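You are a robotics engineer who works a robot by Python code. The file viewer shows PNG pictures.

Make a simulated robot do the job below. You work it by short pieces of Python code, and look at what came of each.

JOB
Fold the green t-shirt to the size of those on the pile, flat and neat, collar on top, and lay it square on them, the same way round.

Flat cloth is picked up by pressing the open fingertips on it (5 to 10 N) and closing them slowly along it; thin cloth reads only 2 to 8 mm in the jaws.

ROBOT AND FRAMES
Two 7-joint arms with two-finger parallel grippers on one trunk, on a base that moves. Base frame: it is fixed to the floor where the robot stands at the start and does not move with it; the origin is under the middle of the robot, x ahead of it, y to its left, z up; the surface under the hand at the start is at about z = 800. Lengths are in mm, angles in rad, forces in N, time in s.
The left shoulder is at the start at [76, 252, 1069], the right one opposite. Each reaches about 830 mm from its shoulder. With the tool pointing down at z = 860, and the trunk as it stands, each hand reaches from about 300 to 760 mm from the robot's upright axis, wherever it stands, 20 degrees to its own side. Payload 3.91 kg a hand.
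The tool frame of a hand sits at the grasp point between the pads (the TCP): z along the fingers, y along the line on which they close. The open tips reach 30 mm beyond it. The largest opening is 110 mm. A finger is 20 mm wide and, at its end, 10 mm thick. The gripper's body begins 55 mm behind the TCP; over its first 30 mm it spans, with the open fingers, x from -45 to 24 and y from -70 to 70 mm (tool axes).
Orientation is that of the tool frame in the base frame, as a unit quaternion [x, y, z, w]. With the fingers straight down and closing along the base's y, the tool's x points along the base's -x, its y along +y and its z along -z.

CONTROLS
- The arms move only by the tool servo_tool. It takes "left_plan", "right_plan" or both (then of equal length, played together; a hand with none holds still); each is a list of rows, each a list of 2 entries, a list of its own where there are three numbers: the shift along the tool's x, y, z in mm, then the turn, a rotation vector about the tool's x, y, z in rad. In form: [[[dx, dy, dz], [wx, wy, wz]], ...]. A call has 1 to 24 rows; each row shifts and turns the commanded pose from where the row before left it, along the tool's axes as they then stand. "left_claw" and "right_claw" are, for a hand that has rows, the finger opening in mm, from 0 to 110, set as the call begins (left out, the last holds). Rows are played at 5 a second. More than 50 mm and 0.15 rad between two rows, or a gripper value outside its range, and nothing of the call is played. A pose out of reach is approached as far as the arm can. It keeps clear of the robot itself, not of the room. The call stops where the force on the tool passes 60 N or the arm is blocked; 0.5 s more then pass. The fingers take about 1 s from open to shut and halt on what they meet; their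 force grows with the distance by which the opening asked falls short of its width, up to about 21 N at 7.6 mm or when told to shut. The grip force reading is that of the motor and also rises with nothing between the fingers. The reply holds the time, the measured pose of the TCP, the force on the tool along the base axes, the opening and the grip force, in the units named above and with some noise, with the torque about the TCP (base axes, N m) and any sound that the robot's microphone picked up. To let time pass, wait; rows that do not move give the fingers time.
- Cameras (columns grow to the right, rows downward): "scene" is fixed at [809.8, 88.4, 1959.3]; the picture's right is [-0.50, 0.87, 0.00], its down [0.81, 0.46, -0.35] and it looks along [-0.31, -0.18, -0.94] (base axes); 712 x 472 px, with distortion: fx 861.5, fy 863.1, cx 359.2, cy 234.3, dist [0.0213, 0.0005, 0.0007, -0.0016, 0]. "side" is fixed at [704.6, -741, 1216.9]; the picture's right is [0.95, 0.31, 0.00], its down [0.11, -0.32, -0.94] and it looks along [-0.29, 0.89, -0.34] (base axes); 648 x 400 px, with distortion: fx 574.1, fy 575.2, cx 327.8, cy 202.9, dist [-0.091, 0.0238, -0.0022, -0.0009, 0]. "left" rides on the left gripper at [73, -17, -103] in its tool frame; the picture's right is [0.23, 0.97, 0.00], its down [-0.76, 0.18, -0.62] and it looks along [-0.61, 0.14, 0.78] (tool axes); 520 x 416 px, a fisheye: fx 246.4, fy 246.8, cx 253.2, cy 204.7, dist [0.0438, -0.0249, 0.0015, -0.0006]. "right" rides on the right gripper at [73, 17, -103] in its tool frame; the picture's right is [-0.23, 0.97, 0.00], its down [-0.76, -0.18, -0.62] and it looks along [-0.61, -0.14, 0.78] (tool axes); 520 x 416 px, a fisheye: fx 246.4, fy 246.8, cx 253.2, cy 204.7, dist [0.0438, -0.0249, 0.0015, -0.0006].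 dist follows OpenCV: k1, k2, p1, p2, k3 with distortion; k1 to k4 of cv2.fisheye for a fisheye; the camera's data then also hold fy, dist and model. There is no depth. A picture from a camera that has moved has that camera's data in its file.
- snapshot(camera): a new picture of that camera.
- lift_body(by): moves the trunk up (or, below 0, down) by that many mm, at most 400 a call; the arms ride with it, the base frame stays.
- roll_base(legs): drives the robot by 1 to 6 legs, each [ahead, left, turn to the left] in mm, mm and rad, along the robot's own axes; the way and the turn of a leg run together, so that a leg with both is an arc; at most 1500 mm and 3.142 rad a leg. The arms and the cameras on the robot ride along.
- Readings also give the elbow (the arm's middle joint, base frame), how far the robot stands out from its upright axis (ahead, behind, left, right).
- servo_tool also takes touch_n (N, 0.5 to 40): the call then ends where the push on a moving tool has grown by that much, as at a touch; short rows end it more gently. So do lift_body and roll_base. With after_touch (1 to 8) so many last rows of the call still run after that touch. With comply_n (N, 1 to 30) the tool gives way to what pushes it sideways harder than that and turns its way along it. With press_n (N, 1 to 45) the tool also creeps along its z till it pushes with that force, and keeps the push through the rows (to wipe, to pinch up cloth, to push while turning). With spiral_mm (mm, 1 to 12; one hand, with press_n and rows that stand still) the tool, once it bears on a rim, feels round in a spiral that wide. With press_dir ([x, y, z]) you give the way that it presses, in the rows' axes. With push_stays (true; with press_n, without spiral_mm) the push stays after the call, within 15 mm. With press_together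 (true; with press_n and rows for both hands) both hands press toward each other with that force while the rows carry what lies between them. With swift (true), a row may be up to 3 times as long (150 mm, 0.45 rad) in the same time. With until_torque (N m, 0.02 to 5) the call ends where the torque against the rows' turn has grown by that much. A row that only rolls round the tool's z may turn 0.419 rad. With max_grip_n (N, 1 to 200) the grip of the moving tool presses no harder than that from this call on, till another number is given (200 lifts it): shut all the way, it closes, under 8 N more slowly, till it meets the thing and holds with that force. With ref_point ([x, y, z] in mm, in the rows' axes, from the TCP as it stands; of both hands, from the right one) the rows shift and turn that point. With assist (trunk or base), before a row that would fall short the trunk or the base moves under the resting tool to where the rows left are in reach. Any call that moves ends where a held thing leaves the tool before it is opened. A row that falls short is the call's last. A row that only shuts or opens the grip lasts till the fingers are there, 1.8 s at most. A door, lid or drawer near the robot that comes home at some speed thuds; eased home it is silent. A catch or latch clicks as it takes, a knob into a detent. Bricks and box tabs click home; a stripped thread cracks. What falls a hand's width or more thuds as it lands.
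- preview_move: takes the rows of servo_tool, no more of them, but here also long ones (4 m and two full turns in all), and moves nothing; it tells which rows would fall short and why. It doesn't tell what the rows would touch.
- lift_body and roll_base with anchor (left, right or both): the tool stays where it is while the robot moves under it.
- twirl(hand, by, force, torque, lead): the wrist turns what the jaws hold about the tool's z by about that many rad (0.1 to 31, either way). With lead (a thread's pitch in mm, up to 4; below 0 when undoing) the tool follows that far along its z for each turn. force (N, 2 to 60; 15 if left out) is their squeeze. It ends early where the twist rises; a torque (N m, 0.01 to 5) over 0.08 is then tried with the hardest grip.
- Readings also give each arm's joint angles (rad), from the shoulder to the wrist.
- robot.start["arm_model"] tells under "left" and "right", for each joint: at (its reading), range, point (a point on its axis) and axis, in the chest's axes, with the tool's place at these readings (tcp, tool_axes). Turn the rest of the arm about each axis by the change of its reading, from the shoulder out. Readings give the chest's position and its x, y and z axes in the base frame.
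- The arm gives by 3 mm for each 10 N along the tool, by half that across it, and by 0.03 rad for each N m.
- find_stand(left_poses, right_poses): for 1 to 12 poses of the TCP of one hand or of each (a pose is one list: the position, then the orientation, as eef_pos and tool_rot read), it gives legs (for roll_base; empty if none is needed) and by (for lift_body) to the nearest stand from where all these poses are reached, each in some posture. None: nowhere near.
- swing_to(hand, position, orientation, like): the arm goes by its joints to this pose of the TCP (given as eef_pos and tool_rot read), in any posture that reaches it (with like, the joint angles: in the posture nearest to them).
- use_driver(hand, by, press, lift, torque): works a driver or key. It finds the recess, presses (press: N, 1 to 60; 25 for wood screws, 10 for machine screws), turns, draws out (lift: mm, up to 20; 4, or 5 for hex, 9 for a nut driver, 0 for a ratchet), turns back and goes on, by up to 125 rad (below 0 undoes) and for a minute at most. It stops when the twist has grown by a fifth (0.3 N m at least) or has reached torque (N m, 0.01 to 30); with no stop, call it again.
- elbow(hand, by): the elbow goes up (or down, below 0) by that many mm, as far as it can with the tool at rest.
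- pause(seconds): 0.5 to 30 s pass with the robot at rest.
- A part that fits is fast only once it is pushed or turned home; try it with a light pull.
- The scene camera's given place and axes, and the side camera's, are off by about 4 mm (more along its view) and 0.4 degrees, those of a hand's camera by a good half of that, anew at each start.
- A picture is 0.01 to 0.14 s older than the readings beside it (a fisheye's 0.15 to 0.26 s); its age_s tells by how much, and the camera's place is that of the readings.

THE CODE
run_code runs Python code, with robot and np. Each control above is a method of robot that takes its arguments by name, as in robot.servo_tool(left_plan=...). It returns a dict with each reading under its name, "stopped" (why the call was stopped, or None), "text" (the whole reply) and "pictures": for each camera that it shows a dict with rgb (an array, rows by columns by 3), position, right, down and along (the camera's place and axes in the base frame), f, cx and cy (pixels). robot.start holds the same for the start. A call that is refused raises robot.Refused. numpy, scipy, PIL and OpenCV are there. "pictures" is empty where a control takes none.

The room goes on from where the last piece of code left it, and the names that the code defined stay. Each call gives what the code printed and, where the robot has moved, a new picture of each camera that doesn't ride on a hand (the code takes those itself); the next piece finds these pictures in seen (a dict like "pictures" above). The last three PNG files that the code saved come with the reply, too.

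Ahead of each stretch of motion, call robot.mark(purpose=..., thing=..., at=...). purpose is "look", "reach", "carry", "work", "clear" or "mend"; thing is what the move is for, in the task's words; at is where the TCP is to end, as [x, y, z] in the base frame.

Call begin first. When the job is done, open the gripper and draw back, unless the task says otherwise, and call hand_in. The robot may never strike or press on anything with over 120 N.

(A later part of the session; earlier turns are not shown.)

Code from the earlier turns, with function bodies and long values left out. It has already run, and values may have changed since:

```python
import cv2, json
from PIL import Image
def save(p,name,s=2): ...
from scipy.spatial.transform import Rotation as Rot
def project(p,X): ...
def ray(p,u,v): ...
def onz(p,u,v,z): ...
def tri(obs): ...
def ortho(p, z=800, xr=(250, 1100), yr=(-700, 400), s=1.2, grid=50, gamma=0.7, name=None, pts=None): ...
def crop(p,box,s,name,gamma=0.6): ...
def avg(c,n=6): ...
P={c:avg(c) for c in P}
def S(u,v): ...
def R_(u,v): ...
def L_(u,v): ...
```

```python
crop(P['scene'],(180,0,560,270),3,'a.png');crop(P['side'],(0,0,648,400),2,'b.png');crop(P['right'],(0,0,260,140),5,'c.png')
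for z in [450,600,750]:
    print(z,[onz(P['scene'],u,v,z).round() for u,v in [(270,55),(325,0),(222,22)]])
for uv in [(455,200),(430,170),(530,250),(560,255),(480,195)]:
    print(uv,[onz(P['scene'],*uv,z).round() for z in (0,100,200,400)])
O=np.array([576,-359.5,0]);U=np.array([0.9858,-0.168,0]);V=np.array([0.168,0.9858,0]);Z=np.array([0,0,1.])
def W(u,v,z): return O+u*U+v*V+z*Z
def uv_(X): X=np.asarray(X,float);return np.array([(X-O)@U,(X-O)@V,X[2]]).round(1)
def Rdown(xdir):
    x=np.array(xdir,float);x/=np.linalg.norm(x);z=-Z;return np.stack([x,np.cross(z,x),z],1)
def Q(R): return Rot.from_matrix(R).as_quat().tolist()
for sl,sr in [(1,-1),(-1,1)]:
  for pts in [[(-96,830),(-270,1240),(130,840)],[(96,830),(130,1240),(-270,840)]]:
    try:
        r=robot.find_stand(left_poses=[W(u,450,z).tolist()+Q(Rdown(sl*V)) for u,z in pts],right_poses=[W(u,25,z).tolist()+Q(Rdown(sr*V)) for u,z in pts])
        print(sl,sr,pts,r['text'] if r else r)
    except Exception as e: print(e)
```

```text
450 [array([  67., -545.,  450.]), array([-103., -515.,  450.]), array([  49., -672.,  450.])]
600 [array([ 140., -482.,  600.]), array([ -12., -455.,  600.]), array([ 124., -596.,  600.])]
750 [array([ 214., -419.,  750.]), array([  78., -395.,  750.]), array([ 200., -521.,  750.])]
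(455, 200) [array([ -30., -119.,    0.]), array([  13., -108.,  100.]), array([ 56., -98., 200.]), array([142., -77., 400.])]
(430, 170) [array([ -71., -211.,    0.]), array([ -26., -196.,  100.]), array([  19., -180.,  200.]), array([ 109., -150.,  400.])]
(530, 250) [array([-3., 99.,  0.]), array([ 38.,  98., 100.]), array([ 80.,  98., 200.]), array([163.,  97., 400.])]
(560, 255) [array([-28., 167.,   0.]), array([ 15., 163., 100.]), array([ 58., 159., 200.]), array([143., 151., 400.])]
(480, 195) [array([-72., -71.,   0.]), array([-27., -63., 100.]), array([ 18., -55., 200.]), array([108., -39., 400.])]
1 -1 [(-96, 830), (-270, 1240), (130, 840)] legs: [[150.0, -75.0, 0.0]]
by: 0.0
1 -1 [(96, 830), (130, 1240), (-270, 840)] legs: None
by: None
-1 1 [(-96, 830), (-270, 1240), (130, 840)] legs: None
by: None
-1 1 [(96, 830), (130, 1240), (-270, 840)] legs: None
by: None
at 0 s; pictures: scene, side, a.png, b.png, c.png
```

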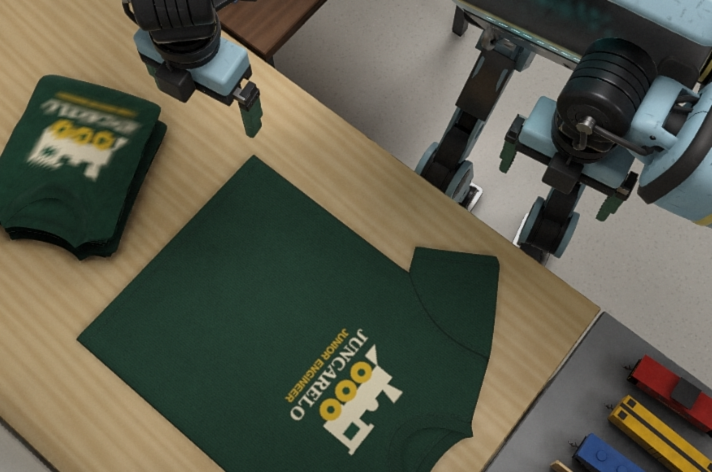

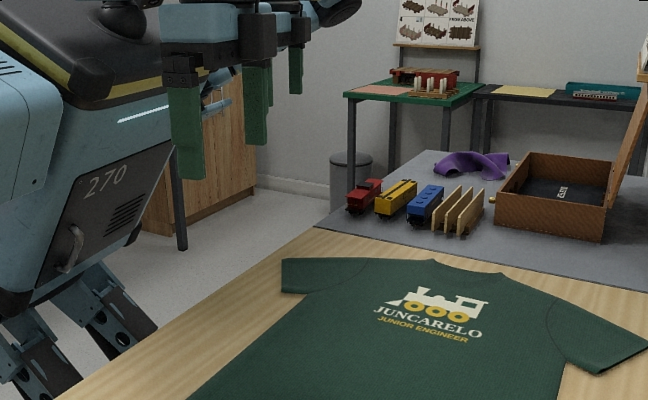

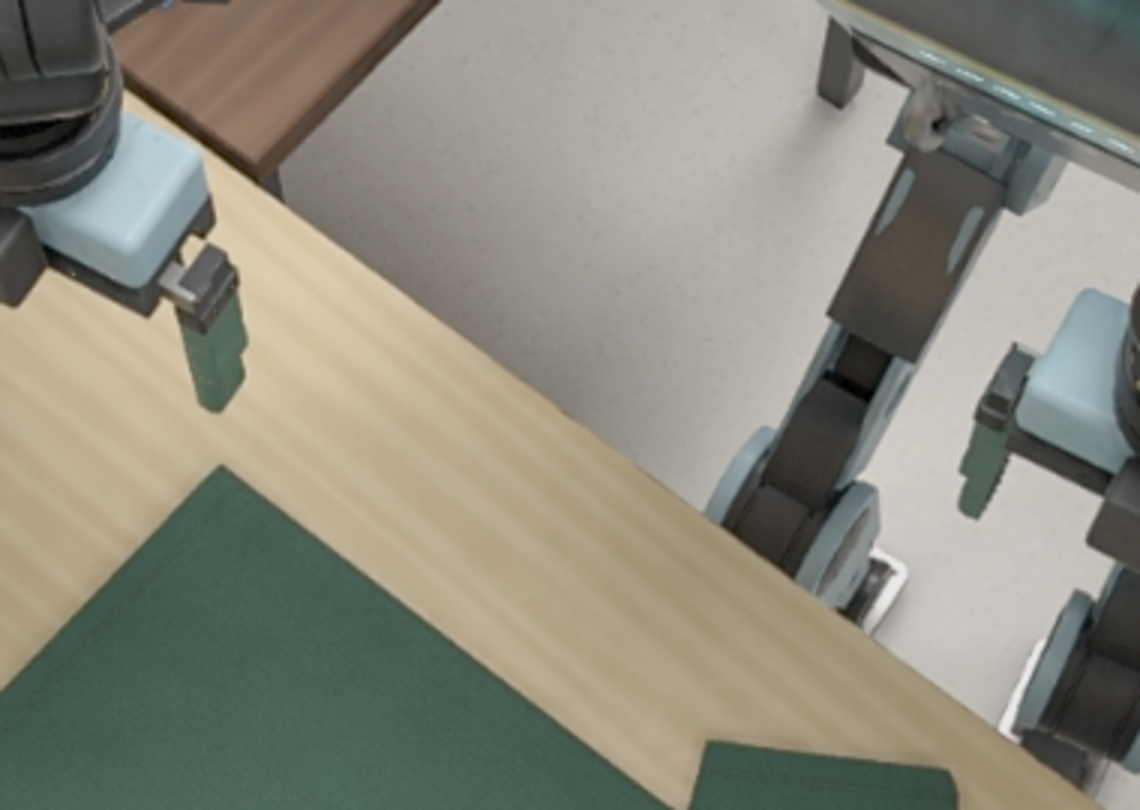

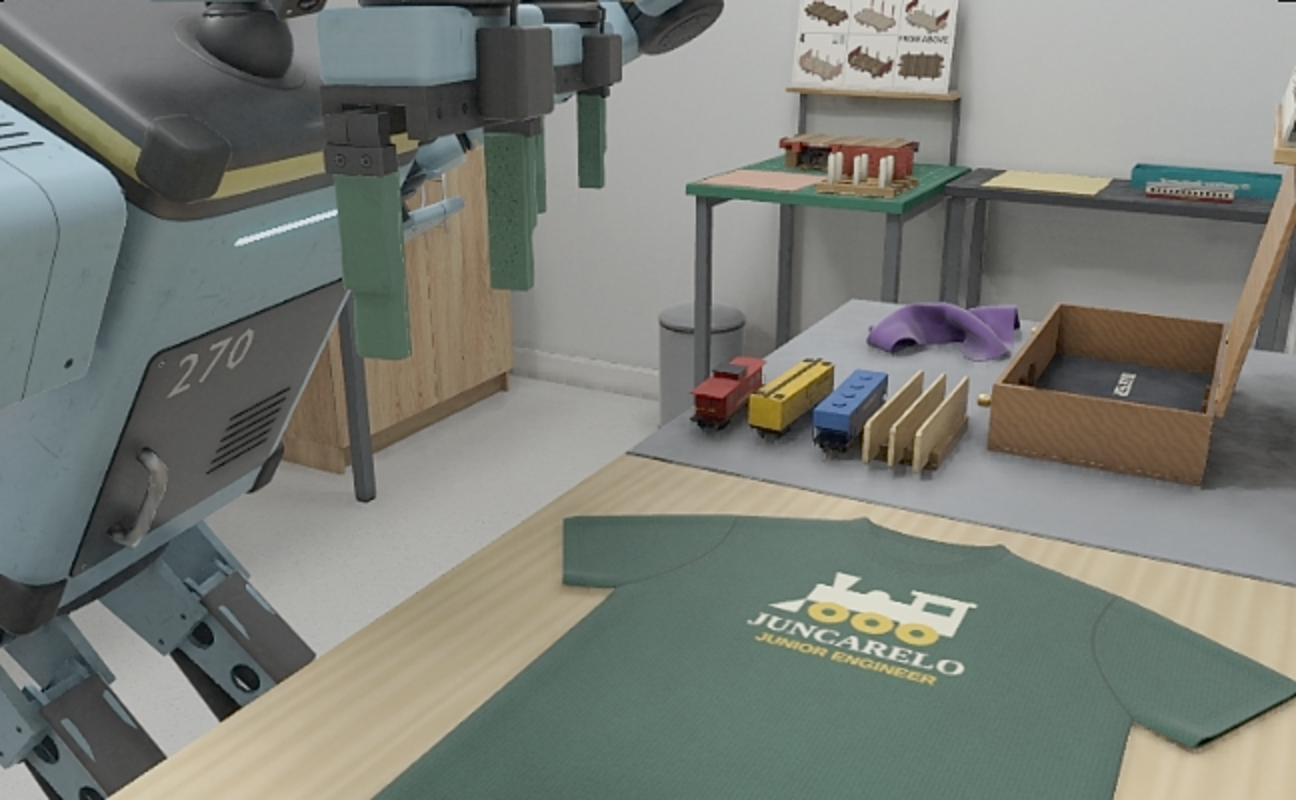

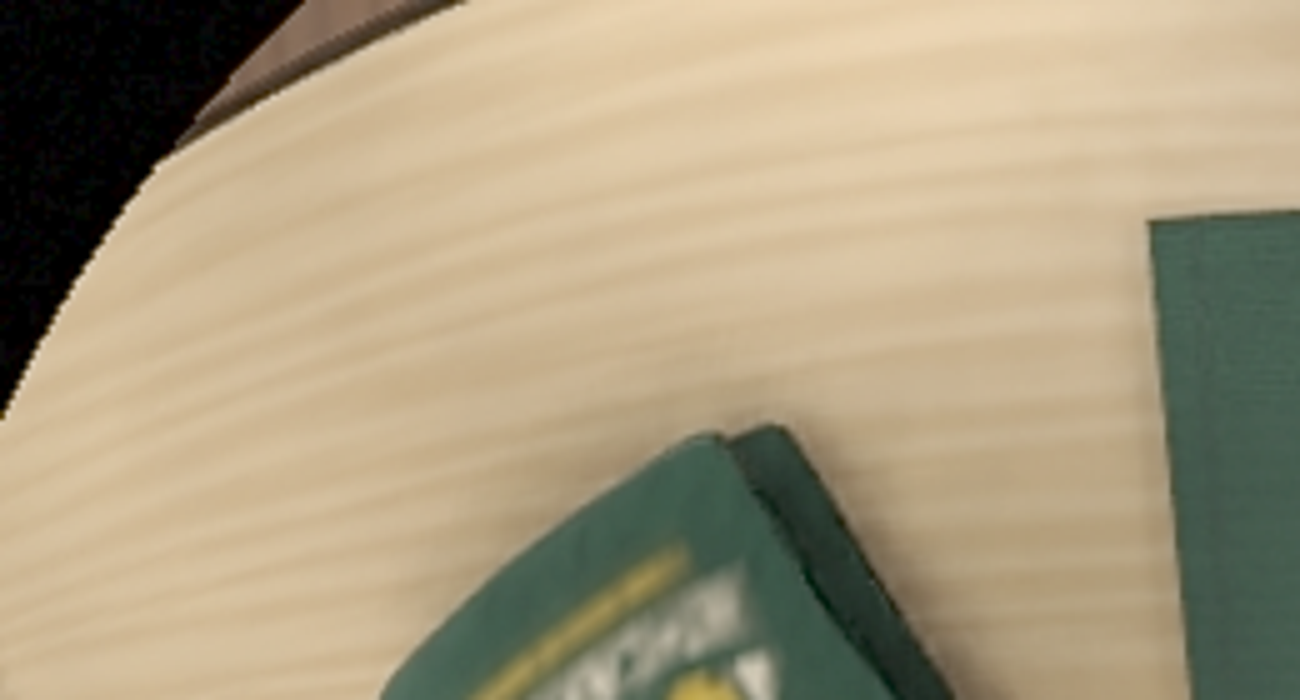

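```python
from scipy.spatial.transform import Slerp
ST={'r':robot.start}
def upd(r):
    if 'left_eef_pos' in r: ST['r']=r
    return r
def cur(h):
    r=ST['r'];return np.array(r[h+'_eef_pos'],float),Rot.from_quat(r[h+'_tool_rot']).as_matrix()
def rows_from(start,poses):
    p,R=start;out=[]
    for q,S_ in poses:
        out.append([(R.T@(q-p)).tolist(),Rot.from_matrix(R.T@S_).as_rotvec().tolist()]);p,R=q,S_
    return out
def lin(a,b,n,ease=False):
    sl=Slerp([0,1],Rot.from_matrix([a[1],b[1]]));ts=np.arange(1,n+1)/n
    if ease: ts=0.5*ts+0.5*(3*ts**2-2*ts**3)
    return [(a[0]+(b[0]-a[0])*t,sl(t).as_matrix()) for t in ts]
def show(r):
    print('t',r.get('clock'),'stopped',r.get('stopped'))
    for h in ['left','right']:
        print(' ',h,np.round(r[h+'_eef_pos'],1),'uv',uv_(r[h+'_eef_pos']),'F',r[h+'_contact_force'],'gap',r[h+'_finger_gap'],'g',r[h+'_grasp_force'],'q',np.round(r[h+'_joint angles'],2),'el',r[h+'_elbow'])
    print('  base',r['robot x, y, heading'],'chest',r['chest position'])
def go(L=None,R=None,**k):
    a={}
    if L is not None:a['left_plan']=rows_from(cur('left'),L)
    if R is not None:a['right_plan']=rows_from(cur('right'),R)
    r=upd(robot.servo_tool(**a,**k));show(r);return r
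def rz(a): return Rot.from_rotvec([0,0,a]).as_matrix()
def rax(ax,a): return Rot.from_rotvec(np.array(ax)*a).as_matrix()
def prev(L=None,R=None,base=None):
    # base: (x,y,heading) of a pretended stand
    b0=ST['r']['robot x, y, heading']
    def T(ps):
        if base is None: return ps
        A=rz(b0[2]-base[2]);return [(A@(p-[base[0],base[1],0])+[b0[0],b0[1],0],A@S_) for p,S_ in ps]
    a={}
    if L is not None:a['left_plan']=rows_from(cur('left'),T(L))
    if R is not None:a['right_plan']=rows_from(cur('right'),T(R))
    r=robot.preview_move(**a);print(r['text']);return r
RL=Rdown(V);RR=Rdown(-V)
def tilt(R,deg): return rax(V,-np.radians(deg))@R   # +deg: fingers point toward +U
print(tilt(RL,30)[:,2]@U)
def tipP(u,v,h,R): return (W(u,v,800+h)-30*R[:,2],R)
pts=[(96,80,0),(96,0,0),(105,200,20),(130,400,40),(150,390,40),(-40,200,25),(-230,10,15)]
for ub in [-560,-530]:
    b=W(ub,240,0);print(b)
    prev([tipP(u,445,h,tilt(RL,t)) for u,h,t in pts],[tipP(u,22,h,tilt(RR,t)) for u,h,t in pts],base=(b[0],b[1],-0.169))
for uv in [(125,15),(95,85),(205,78),(33,290),(75,178),(172,145)]:
    d=ray(P['side'],*uv);p=P['side']['position']
    print(uv,[(p+d*(y-p[1])/d[1]).round() for y in (-150,0,150)])
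ortho(P['scene'],z=843,xr=(380,700),yr=(-700,-380),s=3,name='o1.png');ortho(P['right'],z=843,xr=(380,700),yr=(-700,-380),s=3,name='o2.png')
```

```text
0.5000122232118724
[ 64.272 -28.828   0.   ]
left hand would fall short: row 7 (row 7: joint 4 at its end (1 is at the shoulder); short by 89.0 mm and 0.052 rad; the last pose is in reach with the trunk moved by 100.0 mm; with assist the robot looks for a place from which the rows are in reach)
right hand would fall short: row 1, 2, 3, 4, 5, 7 (row 1: joint 2 at its end (1 is at the shoulder); short by 53.0 mm and 0.279 rad; the last pose is in reach with the trunk moved by 100.0 mm; with assist the robot looks for a place from which the rows are in reach)
[ 93.846 -33.868   0.   ]
left hand would fall short: row 7 (row 7: joint 4 at its end (1 is at the shoulder); short by 134.0 mm and 0.07 rad; the last pose is in reach with the trunk moved by 150.0 mm; with assist the robot looks for a place from which the rows are in reach)
right hand would fall short: row 1, 2, 5, 7 (row 1: joint 2 at its end (1 is at the shoulder); short by 16.0 mm and 0.087 rad; the last pose is in reach with the trunk moved by 150.0 mm; with assist the robot looks for a place from which the rows are in reach)
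(125, 15) [array([ 258., -150., 1201.]), array([ 144.,    0., 1197.]), array([  31.,  150., 1193.])]
(95, 85) [array([ 201., -150., 1117.]), array([  74.,    0., 1091.]), array([ -54.,  150., 1066.])]
(205, 78) [array([ 360., -150., 1130.]), array([ 273.,   -0., 1108.]), array([ 186.,  150., 1087.])]
(33, 290) [array([  28., -150.,  796.]), array([-144.,    0.,  689.]), array([-316.,  150.,  583.])]
(75, 178) [array([ 147., -150.,  989.]), array([  6.,   0., 931.]), array([-136.,  150.,  874.])]
(172, 145) [array([ 308., -150., 1047.]), array([ 207.,    0., 1004.]), array([106., 150., 961.])]
at 0 s; pictures: scene, side, o1.png, o2.png
```

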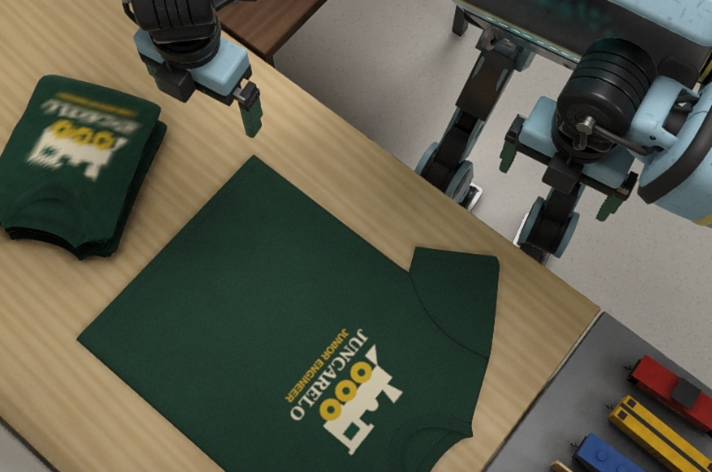

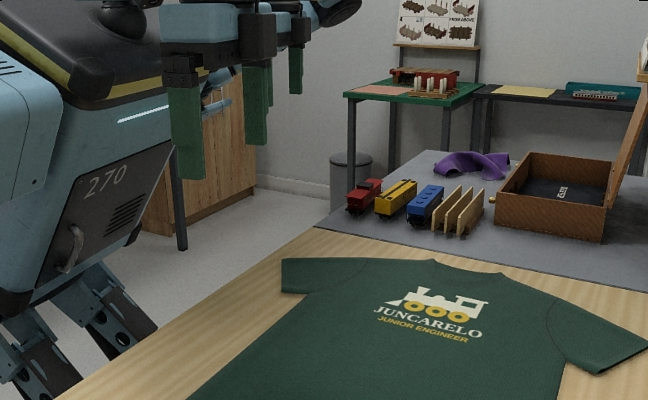

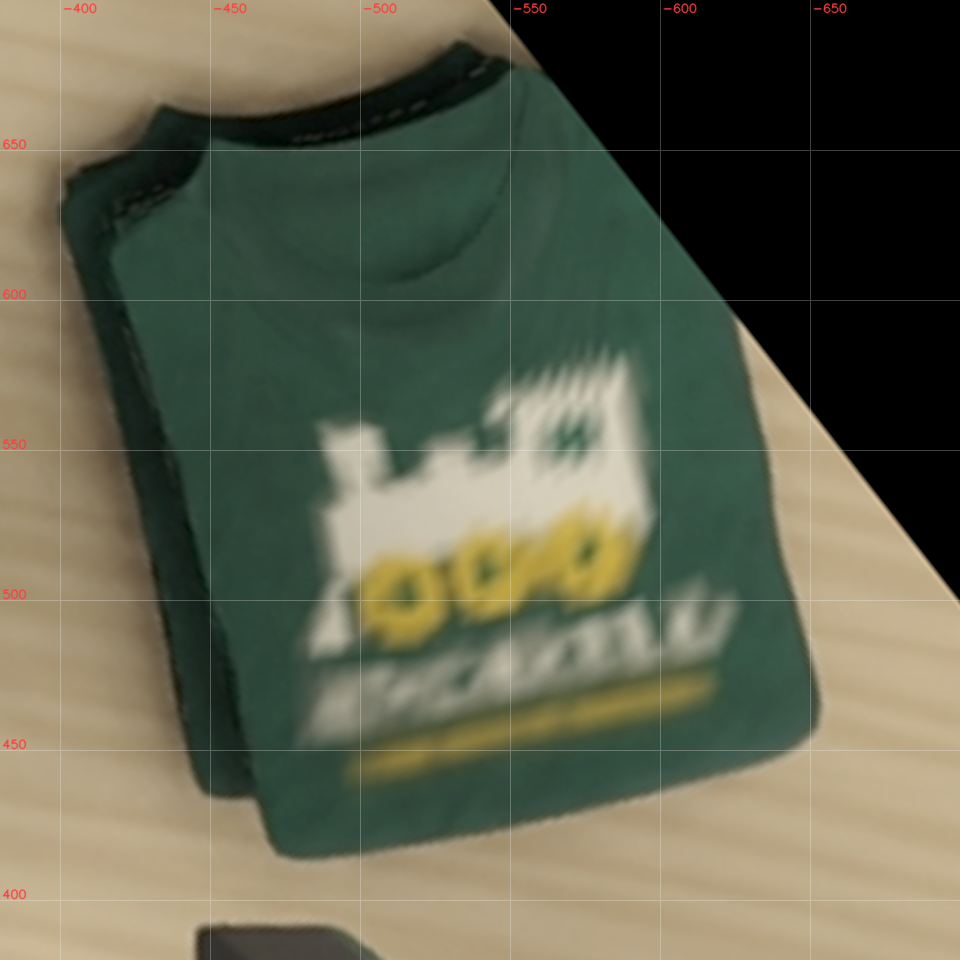

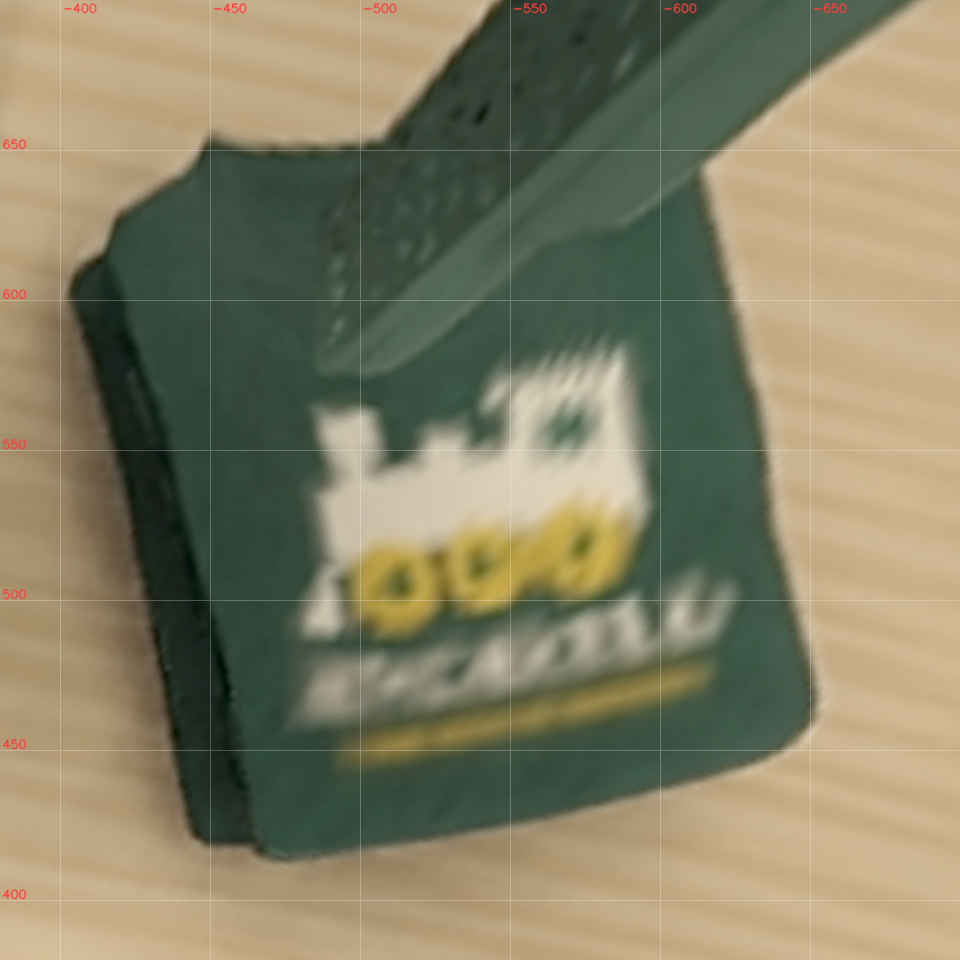

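```python
from scipy.optimize import least_squares
AM=robot.start['arm_model']
def fk(h,q):
    m=AM[h];R=np.eye(3);t=np.zeros(3);pts=[]
    for i in range(7):
        a=np.array(m['axis'][i]);a=a/np.linalg.norm(a);p=np.array(m['point'][i])
        pts.append(R@p+t)
        Ri=Rot.from_rotvec(a*(q[i]-m['at'][i])).as_matrix()
        t=R@(p-Ri@p)+t;R=R@Ri
    return R@np.array(m['tcp'])+t,R@np.array(m['tool_axes']).T,pts
def chest(r=None):
    r=r or ST['r'];return np.array(r['chest position'],float),np.array(r['chest axes']).T
CH0=chest()
def chest_at(b,dz=0,ch=CH0):
    A=rz(b[2]);return A@(ch[0]+[0,0,dz])+[b[0],b[1],0],A@ch[1]
def ik(h,pose,q0,ch,w=0.02,margin=0.05):
    p=ch[1].T@(pose[0]-ch[0]);R=ch[1].T@pose[1]
    lo,hi=np.array(AM[h]['range']).T;lo=lo+margin;hi=hi-margin
    q0=np.clip(q0,lo+1e-4,hi-1e-4)
    def f(q):
        a,B,_=fk(h,q);return np.r_[(a-p)/100,Rot.from_matrix(R.T@B).as_rotvec()*2,w*(q-q0)]
    s=least_squares(f,q0,bounds=(lo,hi),max_nfev=60);e=f(s.x)
    return s.x,np.linalg.norm(e[:3])*100,np.linalg.norm(e[3:6])/2,ch[1]@fk(h,s.x)[2][3]+ch[0]
for h in ['left','right']:
    q=np.array(ST['r'][h+'_joint angles']);a,B,pts_=fk(h,q);print(CH0[1]@a+CH0[0])
    for q4 in [0.035,0.5,1,2,2.513]:
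        q[3]=q4;pp=fk(h,q)[2];print(q4,np.linalg.norm(pp[5]-pp[1]).round())
b=W(-560,240,0);ch=chest_at((b[0],b[1],-0.169))
rng=np.random.default_rng(0)
for h,R0,v in [('left',RL,445),('right',RR,22)]:
    lo,hi=np.array(AM[h]['range']).T
    for nm,ps in [('far',tipP(96,v,0,R0)),('near',tipP(-200,v,0,R0))]:
        print(h,nm)
        for i in range(12):
            q,e,er,el=ik(h,ps,rng.uniform(lo,hi),ch,w=0.001)
            if e<2 and er<.02: print('  ',q.round(2),el.round())
```

```text
[ 355.36941753   91.46851483 1095.70224601]
0.035 641.0
0.5 635.0
1 590.0
2 397.0
2.513 256.0
[ 466.02536922 -306.15204126 1111.78845787]
0.035 641.0
0.5 635.0
1 590.0
2 397.0
2.513 256.0
left far
   [ 2.44  0.22 -2.52  1.05 -0.77  1.07  2.02] [ 506.  209. 1149.]
   [ 1.74  0.33 -0.91  1.05 -2.17  1.81  2.1 ] [497. 238. 965.]
   [ 1.69  0.29 -0.78  1.05  0.86 -1.86 -1.08] [494. 228. 952.]
   [ 2.08  0.42 -1.64  1.05 -1.56  1.47  2.2 ] [ 511.  261. 1051.]
left near
   [ 1.36  0.82 -0.91  2.39  1.25 -1.96 -0.23] [406. 398. 913.]
   [ 1.36  0.82 -0.91  2.39  1.25 -1.96 -0.23] [406. 398. 913.]
   [-0.94  2.21  1.29  2.39  1.45 -1.39 -0.11] [ 442.  416. 1078.]
right far
   [ 1.64  0.26 -0.65  1.06 -2.41  1.91  1.99] [ 381. -407.  939.]
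   [ 1.92  0.43 -1.32  1.06 -1.82  1.62  2.16] [ 382. -454. 1012.]
   [ 1.59 -0.3   0.44  1.06  2.56  1.96  1.34] [ 397. -254.  928.]
right near
   [ 1.79  0.99 -1.39  2.4   1.37 -1.64 -0.19] [ 247. -581. 1005.]
   [ 1.49  0.93 -1.06  2.4   1.31 -1.82 -0.23] [ 239. -568.  951.]
   [ 1.78  0.99 -1.37  2.4  -1.77  1.64  2.95] [ 247. -581. 1003.]
   [ 2.48  0.9  -2.16  2.4   1.5  -1.2  -0.13] [ 270. -569. 1132.]
   [ 1.33  0.85 -0.86  2.39 -1.89  1.96  2.87] [ 233. -552.  913.]
at 0 s; pictures: none, as the robot has not moved
```

```python
def leg_to(x,y,th):
    b=ST['r']['robot x, y, heading'];dth=th-b[2]
    d=rz(-b[2]-dth/2)@np.array([x-b[0],y-b[1],0]);s=np.sinc(dth/2/np.pi)
    return [d[0]/s,d[1]/s,dth]
robot.mark(purpose='reach',thing='green t-shirt',at=W(95,445,832).round().tolist())
b=W(-545,235,0)
r=upd(robot.roll_base(legs=[leg_to(b[0],b[1],-0.169)]));show(r)
r=upd(robot.lift_body(by=100));show(r);print(r['text'])
```

```text
t 1.4 stopped None
  left [ 442.7   -2.4 1095. ] uv [-191.4  329.6 1095. ] F [-0.1, -0.2, -0.1] gap 110.1 g 0.0 q [ 2.64  0.52 -1.41  2.04  2.16 -1.73  1.6 ] el [474.2, 297.9, 1222.1]
  right [ 487.2 -412.5 1111.2] uv [ -78.6  -67.2 1111.2] F [0.0, -0.2, -0.2] gap 110.1 g 0.0 q [ 0.09  2.35  0.77  1.75  2.26 -1.57  0.66] el [204.1, -536.2, 1280.9]
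  base [75.5, -34.9, -0.169] chest [135.6, -44.2, 1079.7]
t 3.2 stopped None
  left [ 442.8   -2.3 1194.1] uv [-191.3  329.8 1194.1] F [-0.2, 0.0, -0.2] gap 110.1 g 0.1 q [ 2.25  0.46 -1.18  1.98  2.03 -1.93  1.65] el [484.1, 278.9, 1266.1]
  right [ 487.4 -412.8 1210.2] uv [ -78.4  -67.4 1210.2] F [0.3, -0.2, 0.2] gap 110.1 g 0.0 q [-0.06  2.43  0.68  1.67  2.32 -1.51  0.57] el [194.9, -514.2, 1396.9]
  base [75.8, -35.0, -0.169] chest [113.2, -40.1, 1179.5]
clock: 3.2
left_eef_pos: [442.8, -2.3, 1194.1]
left_tool_rot: [0.084, 0.996, 0.004, -0.001]
left_contact_force: [-0.2, 0.0, -0.2]
left_moment: [-0.01, -0.02, -0.01]
left_finger_gap: 110.1
left_grasp_force: 0.1
left_joint angles: [2.25, 0.461, -1.18, 1.977, 2.028, -1.929, 1.646]
left_elbow: [484.1, 278.9, 1266.1]
right_eef_pos: [487.4, -412.8, 1210.2]
right_tool_rot: [0.084, 0.996, 0.002, -0.001]
right_contact_force: [0.3, -0.2, 0.2]
right_moment: [0.01, 0.04, -0.01]
right_finger_gap: 110.1
right_grasp_force: 0.0
right_joint angles: [-0.065, 2.433, 0.677, 1.67, 2.318, -1.513, 0.574]
right_elbow: [194.9, -514.2, 1396.9]
trunk travel left (down, up): [-432.0, 82.0]
robot x, y, heading: [75.8, -35.0, -0.169]
stands out: [520.0, 280.0, 440.0, 530.0]
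chest position: [113.2, -40.1, 1179.5]
chest axes: [[0.9066, -0.1505, -0.3943], [0.1638, 0.9865, 0.0001], [0.3889, -0.0647, 0.919]]
at 3 s; pictures: scene, side
```

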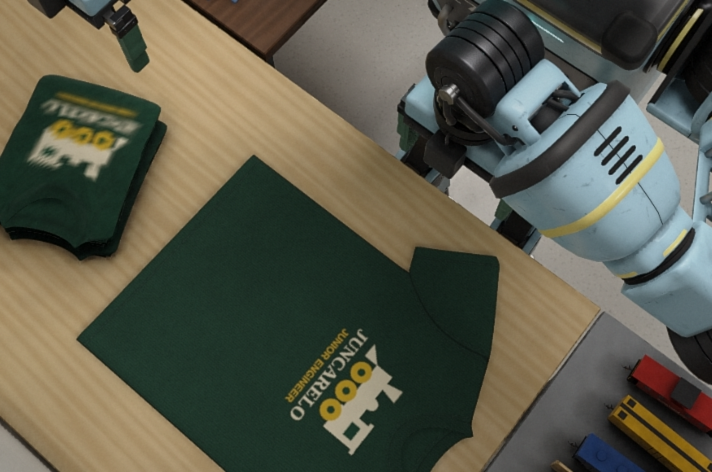

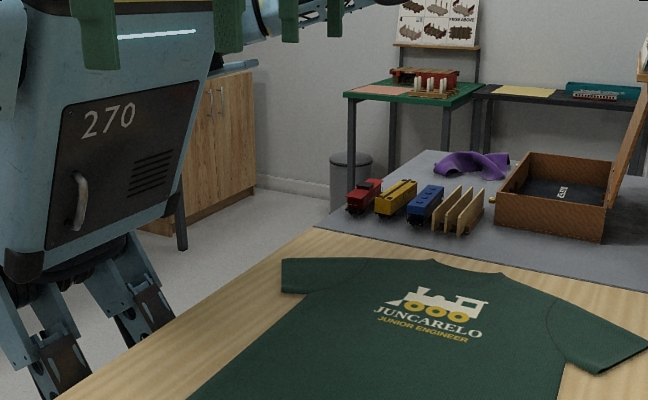

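```python
ch=chest()
pts=[(95,70,0),(95,0,0),(98,100,10),(105,200,20),(115,300,32),(128,405,42),(60,325,35),(-40,215,27),(-150,100,20),(-255,10,12)]
for h,R0,v,q in [('left',RL,445,np.array([2.08,0.42,-1.64,1.05,1.58,-1.47,-0.94])),('right',RR,22,np.array([2.08,0.42,-1.64,1.05,1.58,-1.47,-0.94]))]:
    for u,hh,t in pts:
        q,e,er,el=ik(h,tipP(u,v,hh,tilt(R0,t)),q,ch);print(h,u,hh,q.round(2),round(e,1),round(er,3),el.round())
prev([tipP(u,445,h,tilt(RL,t)) for u,h,t in pts])
P2={c:avg(c,3) for c in ['left','right']}
save(P2['left'],'l.png');save(P2['right'],'r.png')
def orthoUV(p,z=800,ur=(-340,320),vr=(-100,600),s=1.5,grid=50,gamma=0.6,name=None,pts=None):
    us=np.arange(ur[1],ur[0],-1/s);vs=np.arange(vr[1],vr[0],-1/s)
    A,B=np.meshgrid(us,vs,indexing='ij')
    X=O+A[...,None]*U+B[...,None]*V+z*Z
    uv=project(p,X).astype(np.float32)
    im=cv2.remap(p['rgb'],uv[...,0],uv[...,1],cv2.INTER_CUBIC)
    im=(255*(im/255.)**gamma).astype(np.uint8);ov=im.copy()
    gu=range(int(np.ceil(ur[0]/grid))*grid,int(ur[1]),grid);gv=range(int(np.ceil(vr[0]/grid))*grid,int(vr[1]),grid)
    for x in gu: r=int(round((ur[1]-x)*s));cv2.line(ov,(0,r),(im.shape[1],r),(255,255,255),1)
    for y in gv: c=int(round((vr[1]-y)*s));cv2.line(ov,(c,0),(c,im.shape[0]),(255,255,255),1)
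    im=cv2.addWeighted(ov,0.2,im,0.8,0)
    for x in gu: cv2.putText(im,str(x),(2,int(round((ur[1]-x)*s))-2),0,0.4,(255,40,40),1,cv2.LINE_AA)
    for y in gv: cv2.putText(im,str(y),(int(round((vr[1]-y)*s))+2,12),0,0.4,(255,40,40),1,cv2.LINE_AA)
    for q_ in (pts or []): cv2.circle(im,(int(round((vr[1]-q_[1])*s)),int(round((ur[1]-q_[0])*s))),3,(255,0,255),-1)
    if name: Image.fromarray(im).save(name)
    return im
a=[orthoUV(p,s=1.0,pts=[(95,445),(95,22)]) for p in (P['scene'],P['right'],P2['left'],P2['right'])]
Image.fromarray(np.vstack([np.hstack(a[:2]),np.hstack(a[2:])])).save('o.png')
```

```text
left 95 70 [ 1.89  0.38 -1.69  0.97  1.59 -1.4  -0.99] 0.0 0.0 [ 503.  248. 1140.]
left 95 0 [ 1.78  0.32 -1.71  0.85  1.56 -1.3  -1.04] 0.0 0.0 [ 499.  230. 1103.]
left 98 100 [ 1.94  0.5  -1.69  1.23  1.47 -1.31 -0.82] 0.0 0.0 [ 496.  288. 1157.]
left 105 200 [ 2.09  0.59 -1.64  1.42  1.4  -1.34 -0.72] 0.0 0.0 [ 487.  315. 1202.]
left 115 300 [ 2.22  0.63 -1.59  1.52  1.33 -1.35 -0.66] 0.0 0.0 [ 475.  330. 1240.]
left 128 405 [ 2.35  0.61 -1.54  1.47  1.29 -1.37 -0.69] 0.0 0.0 [ 465.  326. 1278.]
left 60 325 [ 2.29  0.74 -1.58  1.78  1.31 -1.41 -0.51] 0.0 0.0 [ 455.  365. 1252.]
left -40 215 [ 2.17  0.88 -1.66  2.15  1.25 -1.41 -0.27] 0.0 0.0 [ 439.  402. 1213.]
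left -150 100 [ 1.95  0.95 -1.81  2.44  1.01 -1.4  -0.02] 0.0 0.0 [ 428.  421. 1160.]
left -255 10 [ 1.75  0.9  -2.    2.46  0.84 -1.36  0.13] 17.3 0.06 [ 429.  410. 1108.]
right 95 70 [ 1.89  0.41 -1.69  0.99  1.59 -1.4  -0.99] 0.0 0.0 [ 384. -448. 1141.]
right 95 0 [ 1.78  0.36 -1.71  0.87  1.56 -1.29 -1.04] 0.0 0.0 [ 386. -431. 1104.]
right 98 100 [ 1.94  0.53 -1.69  1.25  1.46 -1.31 -0.82] 0.0 0.0 [ 364. -483. 1158.]
right 105 200 [ 2.09  0.62 -1.64  1.43  1.4  -1.34 -0.72] 0.0 0.0 [ 346. -504. 1202.]
right 115 300 [ 2.22  0.66 -1.59  1.53  1.33 -1.35 -0.67] 0.0 0.0 [ 330. -515. 1239.]
right 128 405 [ 2.35  0.64 -1.54  1.49  1.29 -1.37 -0.7 ] 0.0 0.0 [ 322. -508. 1277.]
right 60 325 [ 2.29  0.77 -1.58  1.8   1.31 -1.41 -0.52] 0.0 0.0 [ 299. -541. 1250.]
right -40 215 [ 2.16  0.92 -1.66  2.16  1.25 -1.41 -0.29] 0.0 0.0 [ 270. -571. 1211.]
right -150 100 [ 1.95  0.99 -1.81  2.45  1.01 -1.4  -0.04] 0.0 0.0 [ 250. -585. 1159.]
right -255 10 [ 1.73  0.94 -1.98  2.46  0.85 -1.35  0.1 ] 19.4 0.068 [ 255. -575. 1107.]
left hand would fall short: row 10 (row 10: joint 4 at its end (1 is at the shoulder); short by 57.0 mm and 0.052 rad; the last pose is in reach with the trunk moved by 50.0 mm; with assist the robot looks for a place from which the rows are in reach)
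at 3 s; pictures: scene, side, l.png, r.png, o.png
```

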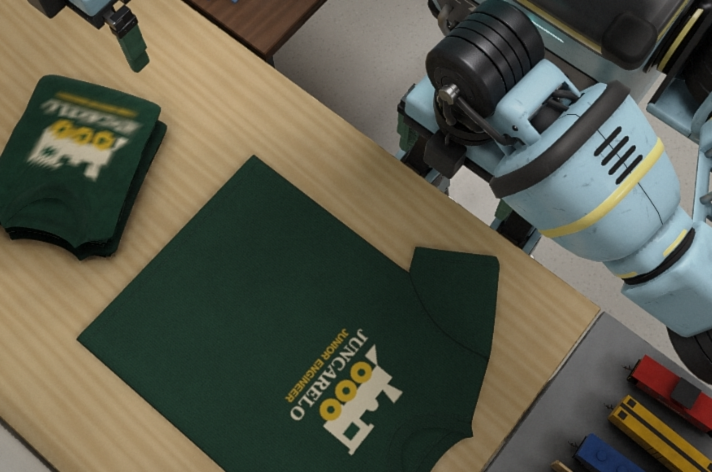

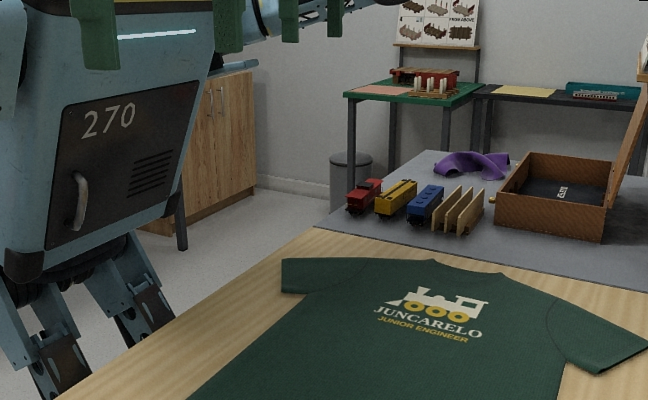

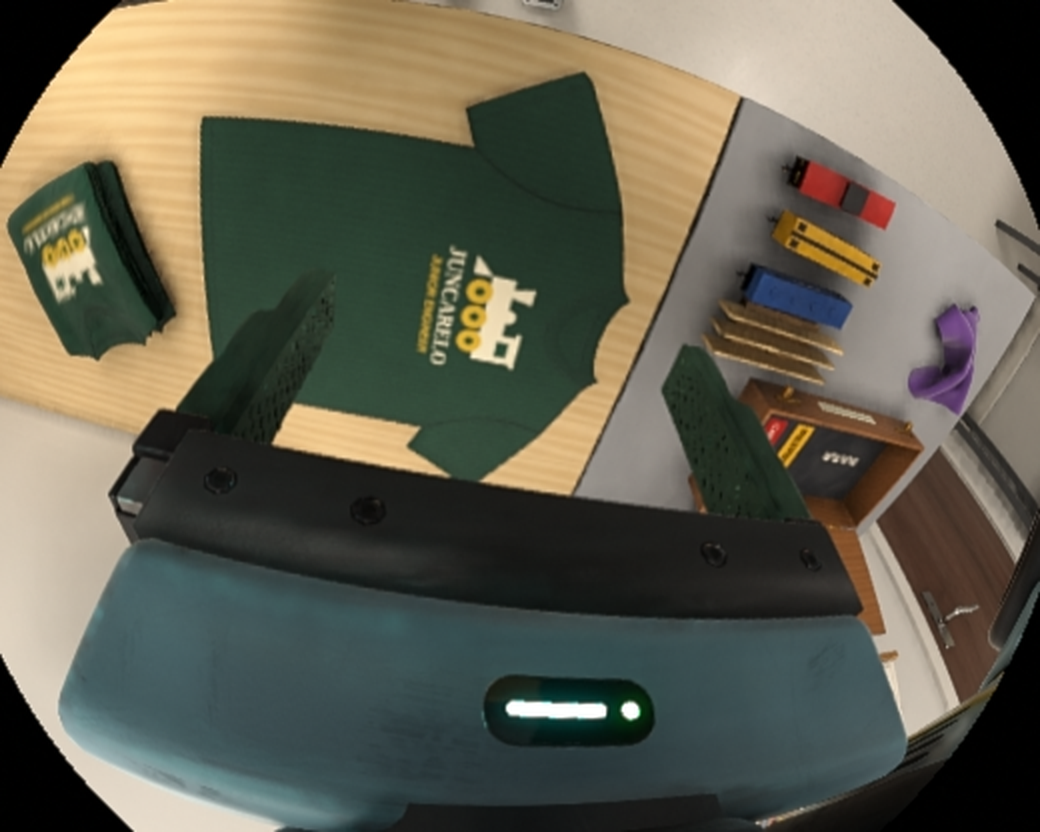

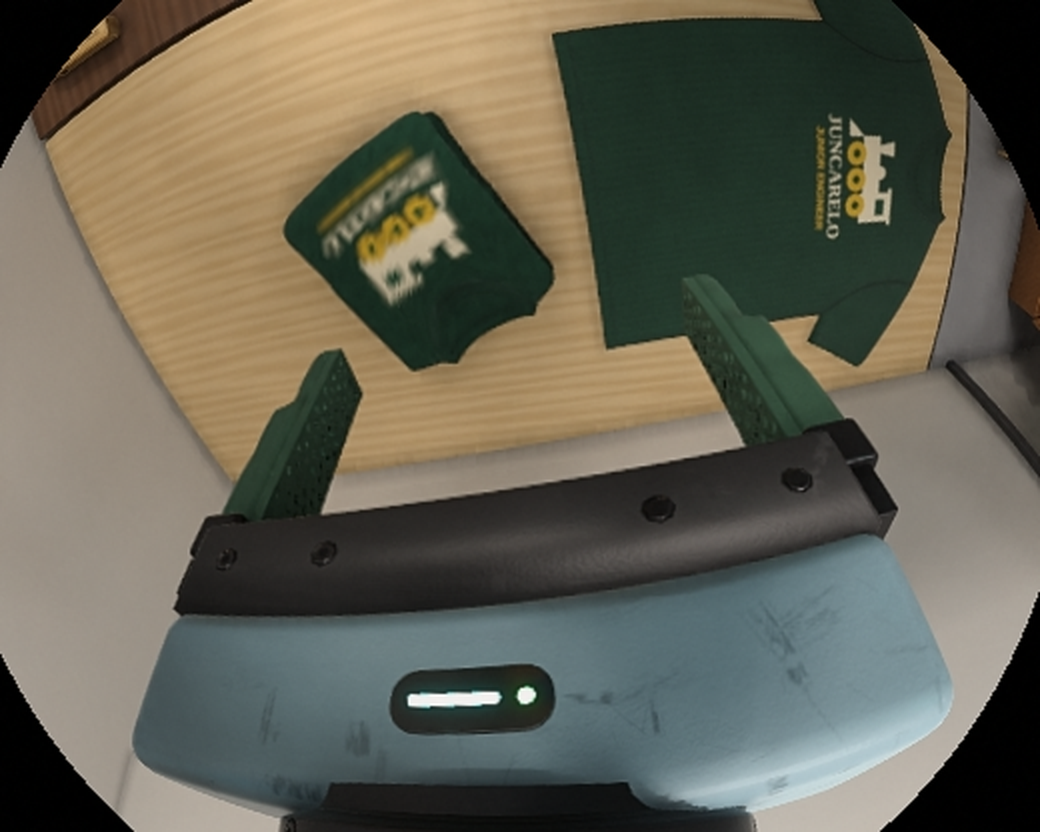

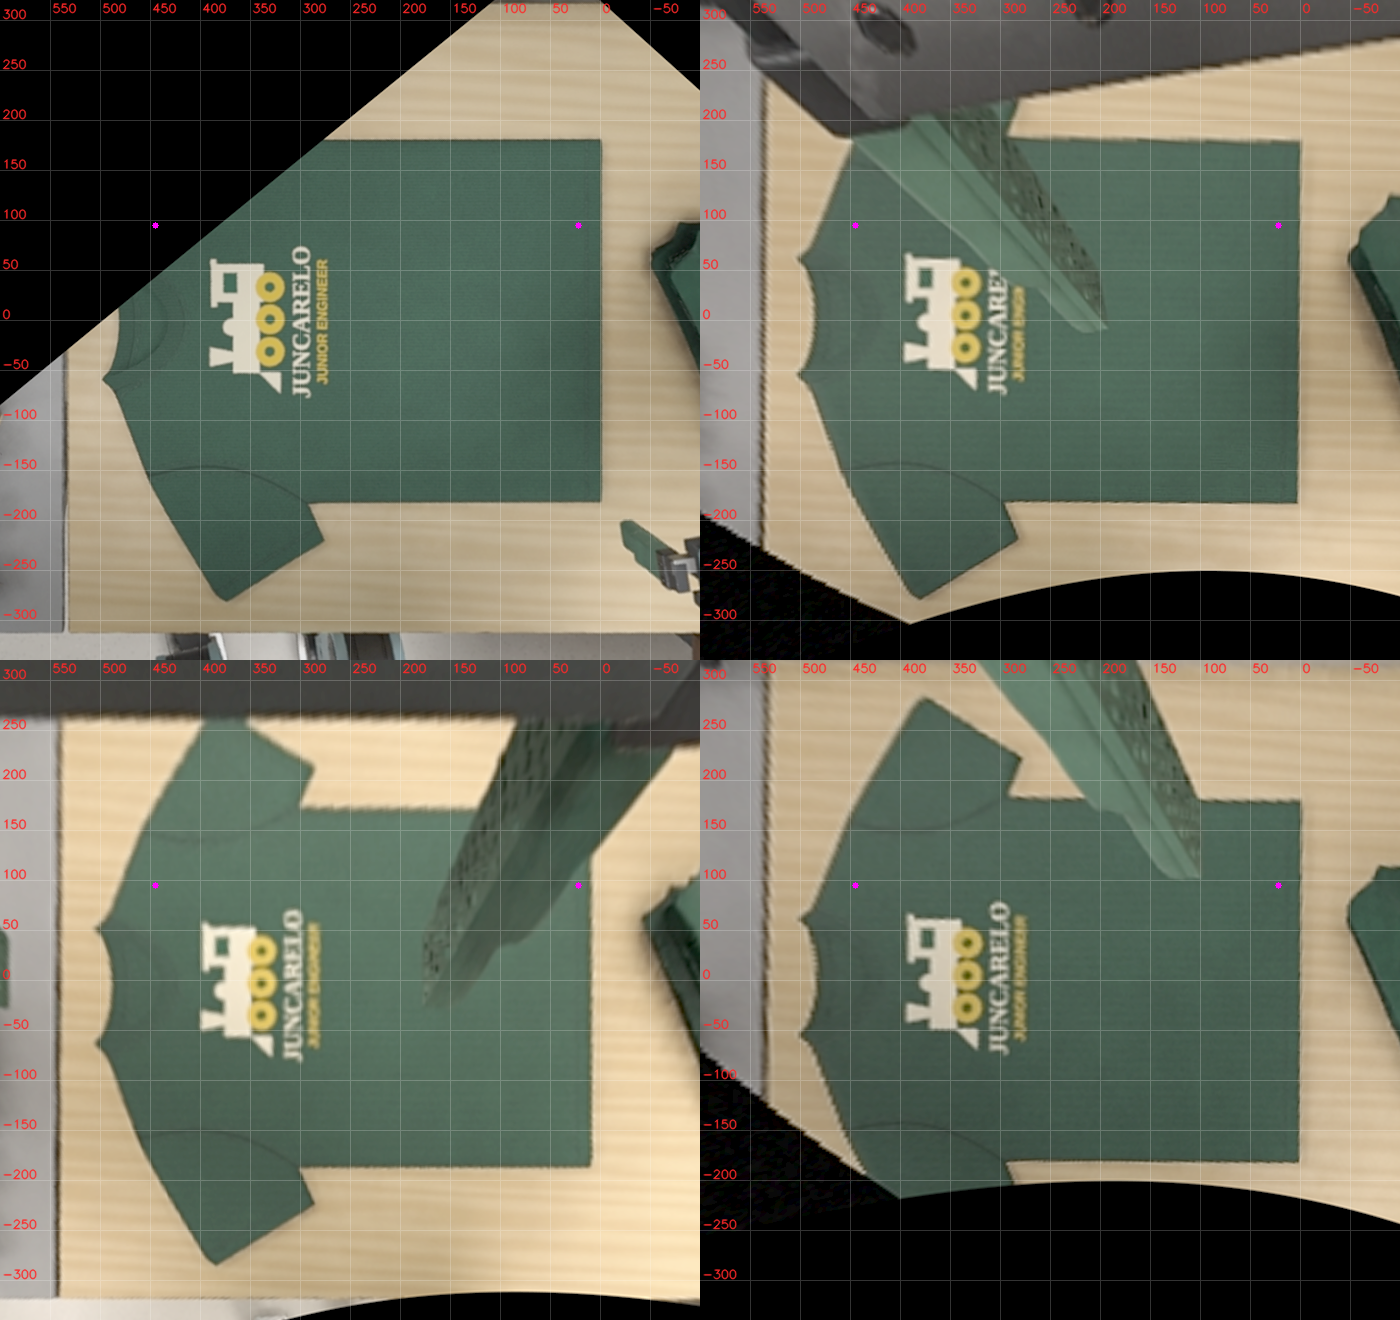

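```python
robot.mark(purpose='reach',thing='green t-shirt',at=W(95,22,832).round().tolist())
p,R_0=tipP(60,15,200,RR)
r=upd(robot.swing_to(hand='right',position=p.tolist(),orientation=Q(R_0),like=[2.1,0.5,-1.69,1.25,1.55,-1.5,-0.9]));show(r)
L=lin(cur('left'),tipP(93,447,55,RL),16,True);R=lin(cur('right'),tipP(95,22,55,RR),16,True)
r=prev(L,R)
if 'short' not in r['text']:
    go(L,R,left_claw=48,right_claw=48)
    P3={c:avg(c,3) for c in ['left','right']}
    save(P3['left'],'l.png');save(P3['right'],'r.png')
    a=[orthoUV(P3['left'],z=801,ur=(-20,220),vr=(330,570),s=3,pts=[(95,445)]),orthoUV(P3['right'],z=801,ur=(-20,220),vr=(-80,160),s=3,pts=[(95,22)])]
    Image.fromarray(np.hstack(a)).save('o.png')
```

```text
t 9.3 stopped None
  left [ 442.4   -2.1 1194.7] uv [-191.7  329.9 1194.7] F [0.0, -0.2, -0.2] gap 110.1 g 0.1 q [ 2.25  0.46 -1.18  1.98  2.03 -1.93  1.65] el [484.3, 279.0, 1267.1]
  right [ 637.7 -354.9 1029.3] uv [  60.1   14.9 1029.3] F [0.0, 0.0, 0.2] gap 110.1 g 0.0 q [ 2.09  0.55 -1.62  1.26  1.66 -1.61 -0.86] el [358.9, -487.1, 1204.0]
  base [75.8, -35.0, -0.169] chest [112.8, -39.9, 1180.1]
every row is in reach
t 12.9 stopped None
  left [742.5  65.  885.9] uv [ 92.8 446.4 885.9] F [-0.3, -0.2, -0.1] gap 48.0 g 0.1 q [ 1.8   0.38 -1.56  0.96  1.48 -1.44 -1.  ] el [498.9, 250.0, 1119.0]
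  right [ 673.7 -353.3  886.1] uv [ 95.3  22.5 886.1] F [-0.1, 0.2, 0.0] gap 48.3 g 0.1 q [ 1.86  0.4  -1.67  0.96  1.57 -1.39 -1.  ] el [384.1, -444.0, 1131.0]
  base [75.8, -35.0, -0.169] chest [112.8, -39.9, 1180.2]
at 13 s; pictures: scene, side, l.png, r.png, o.png
```

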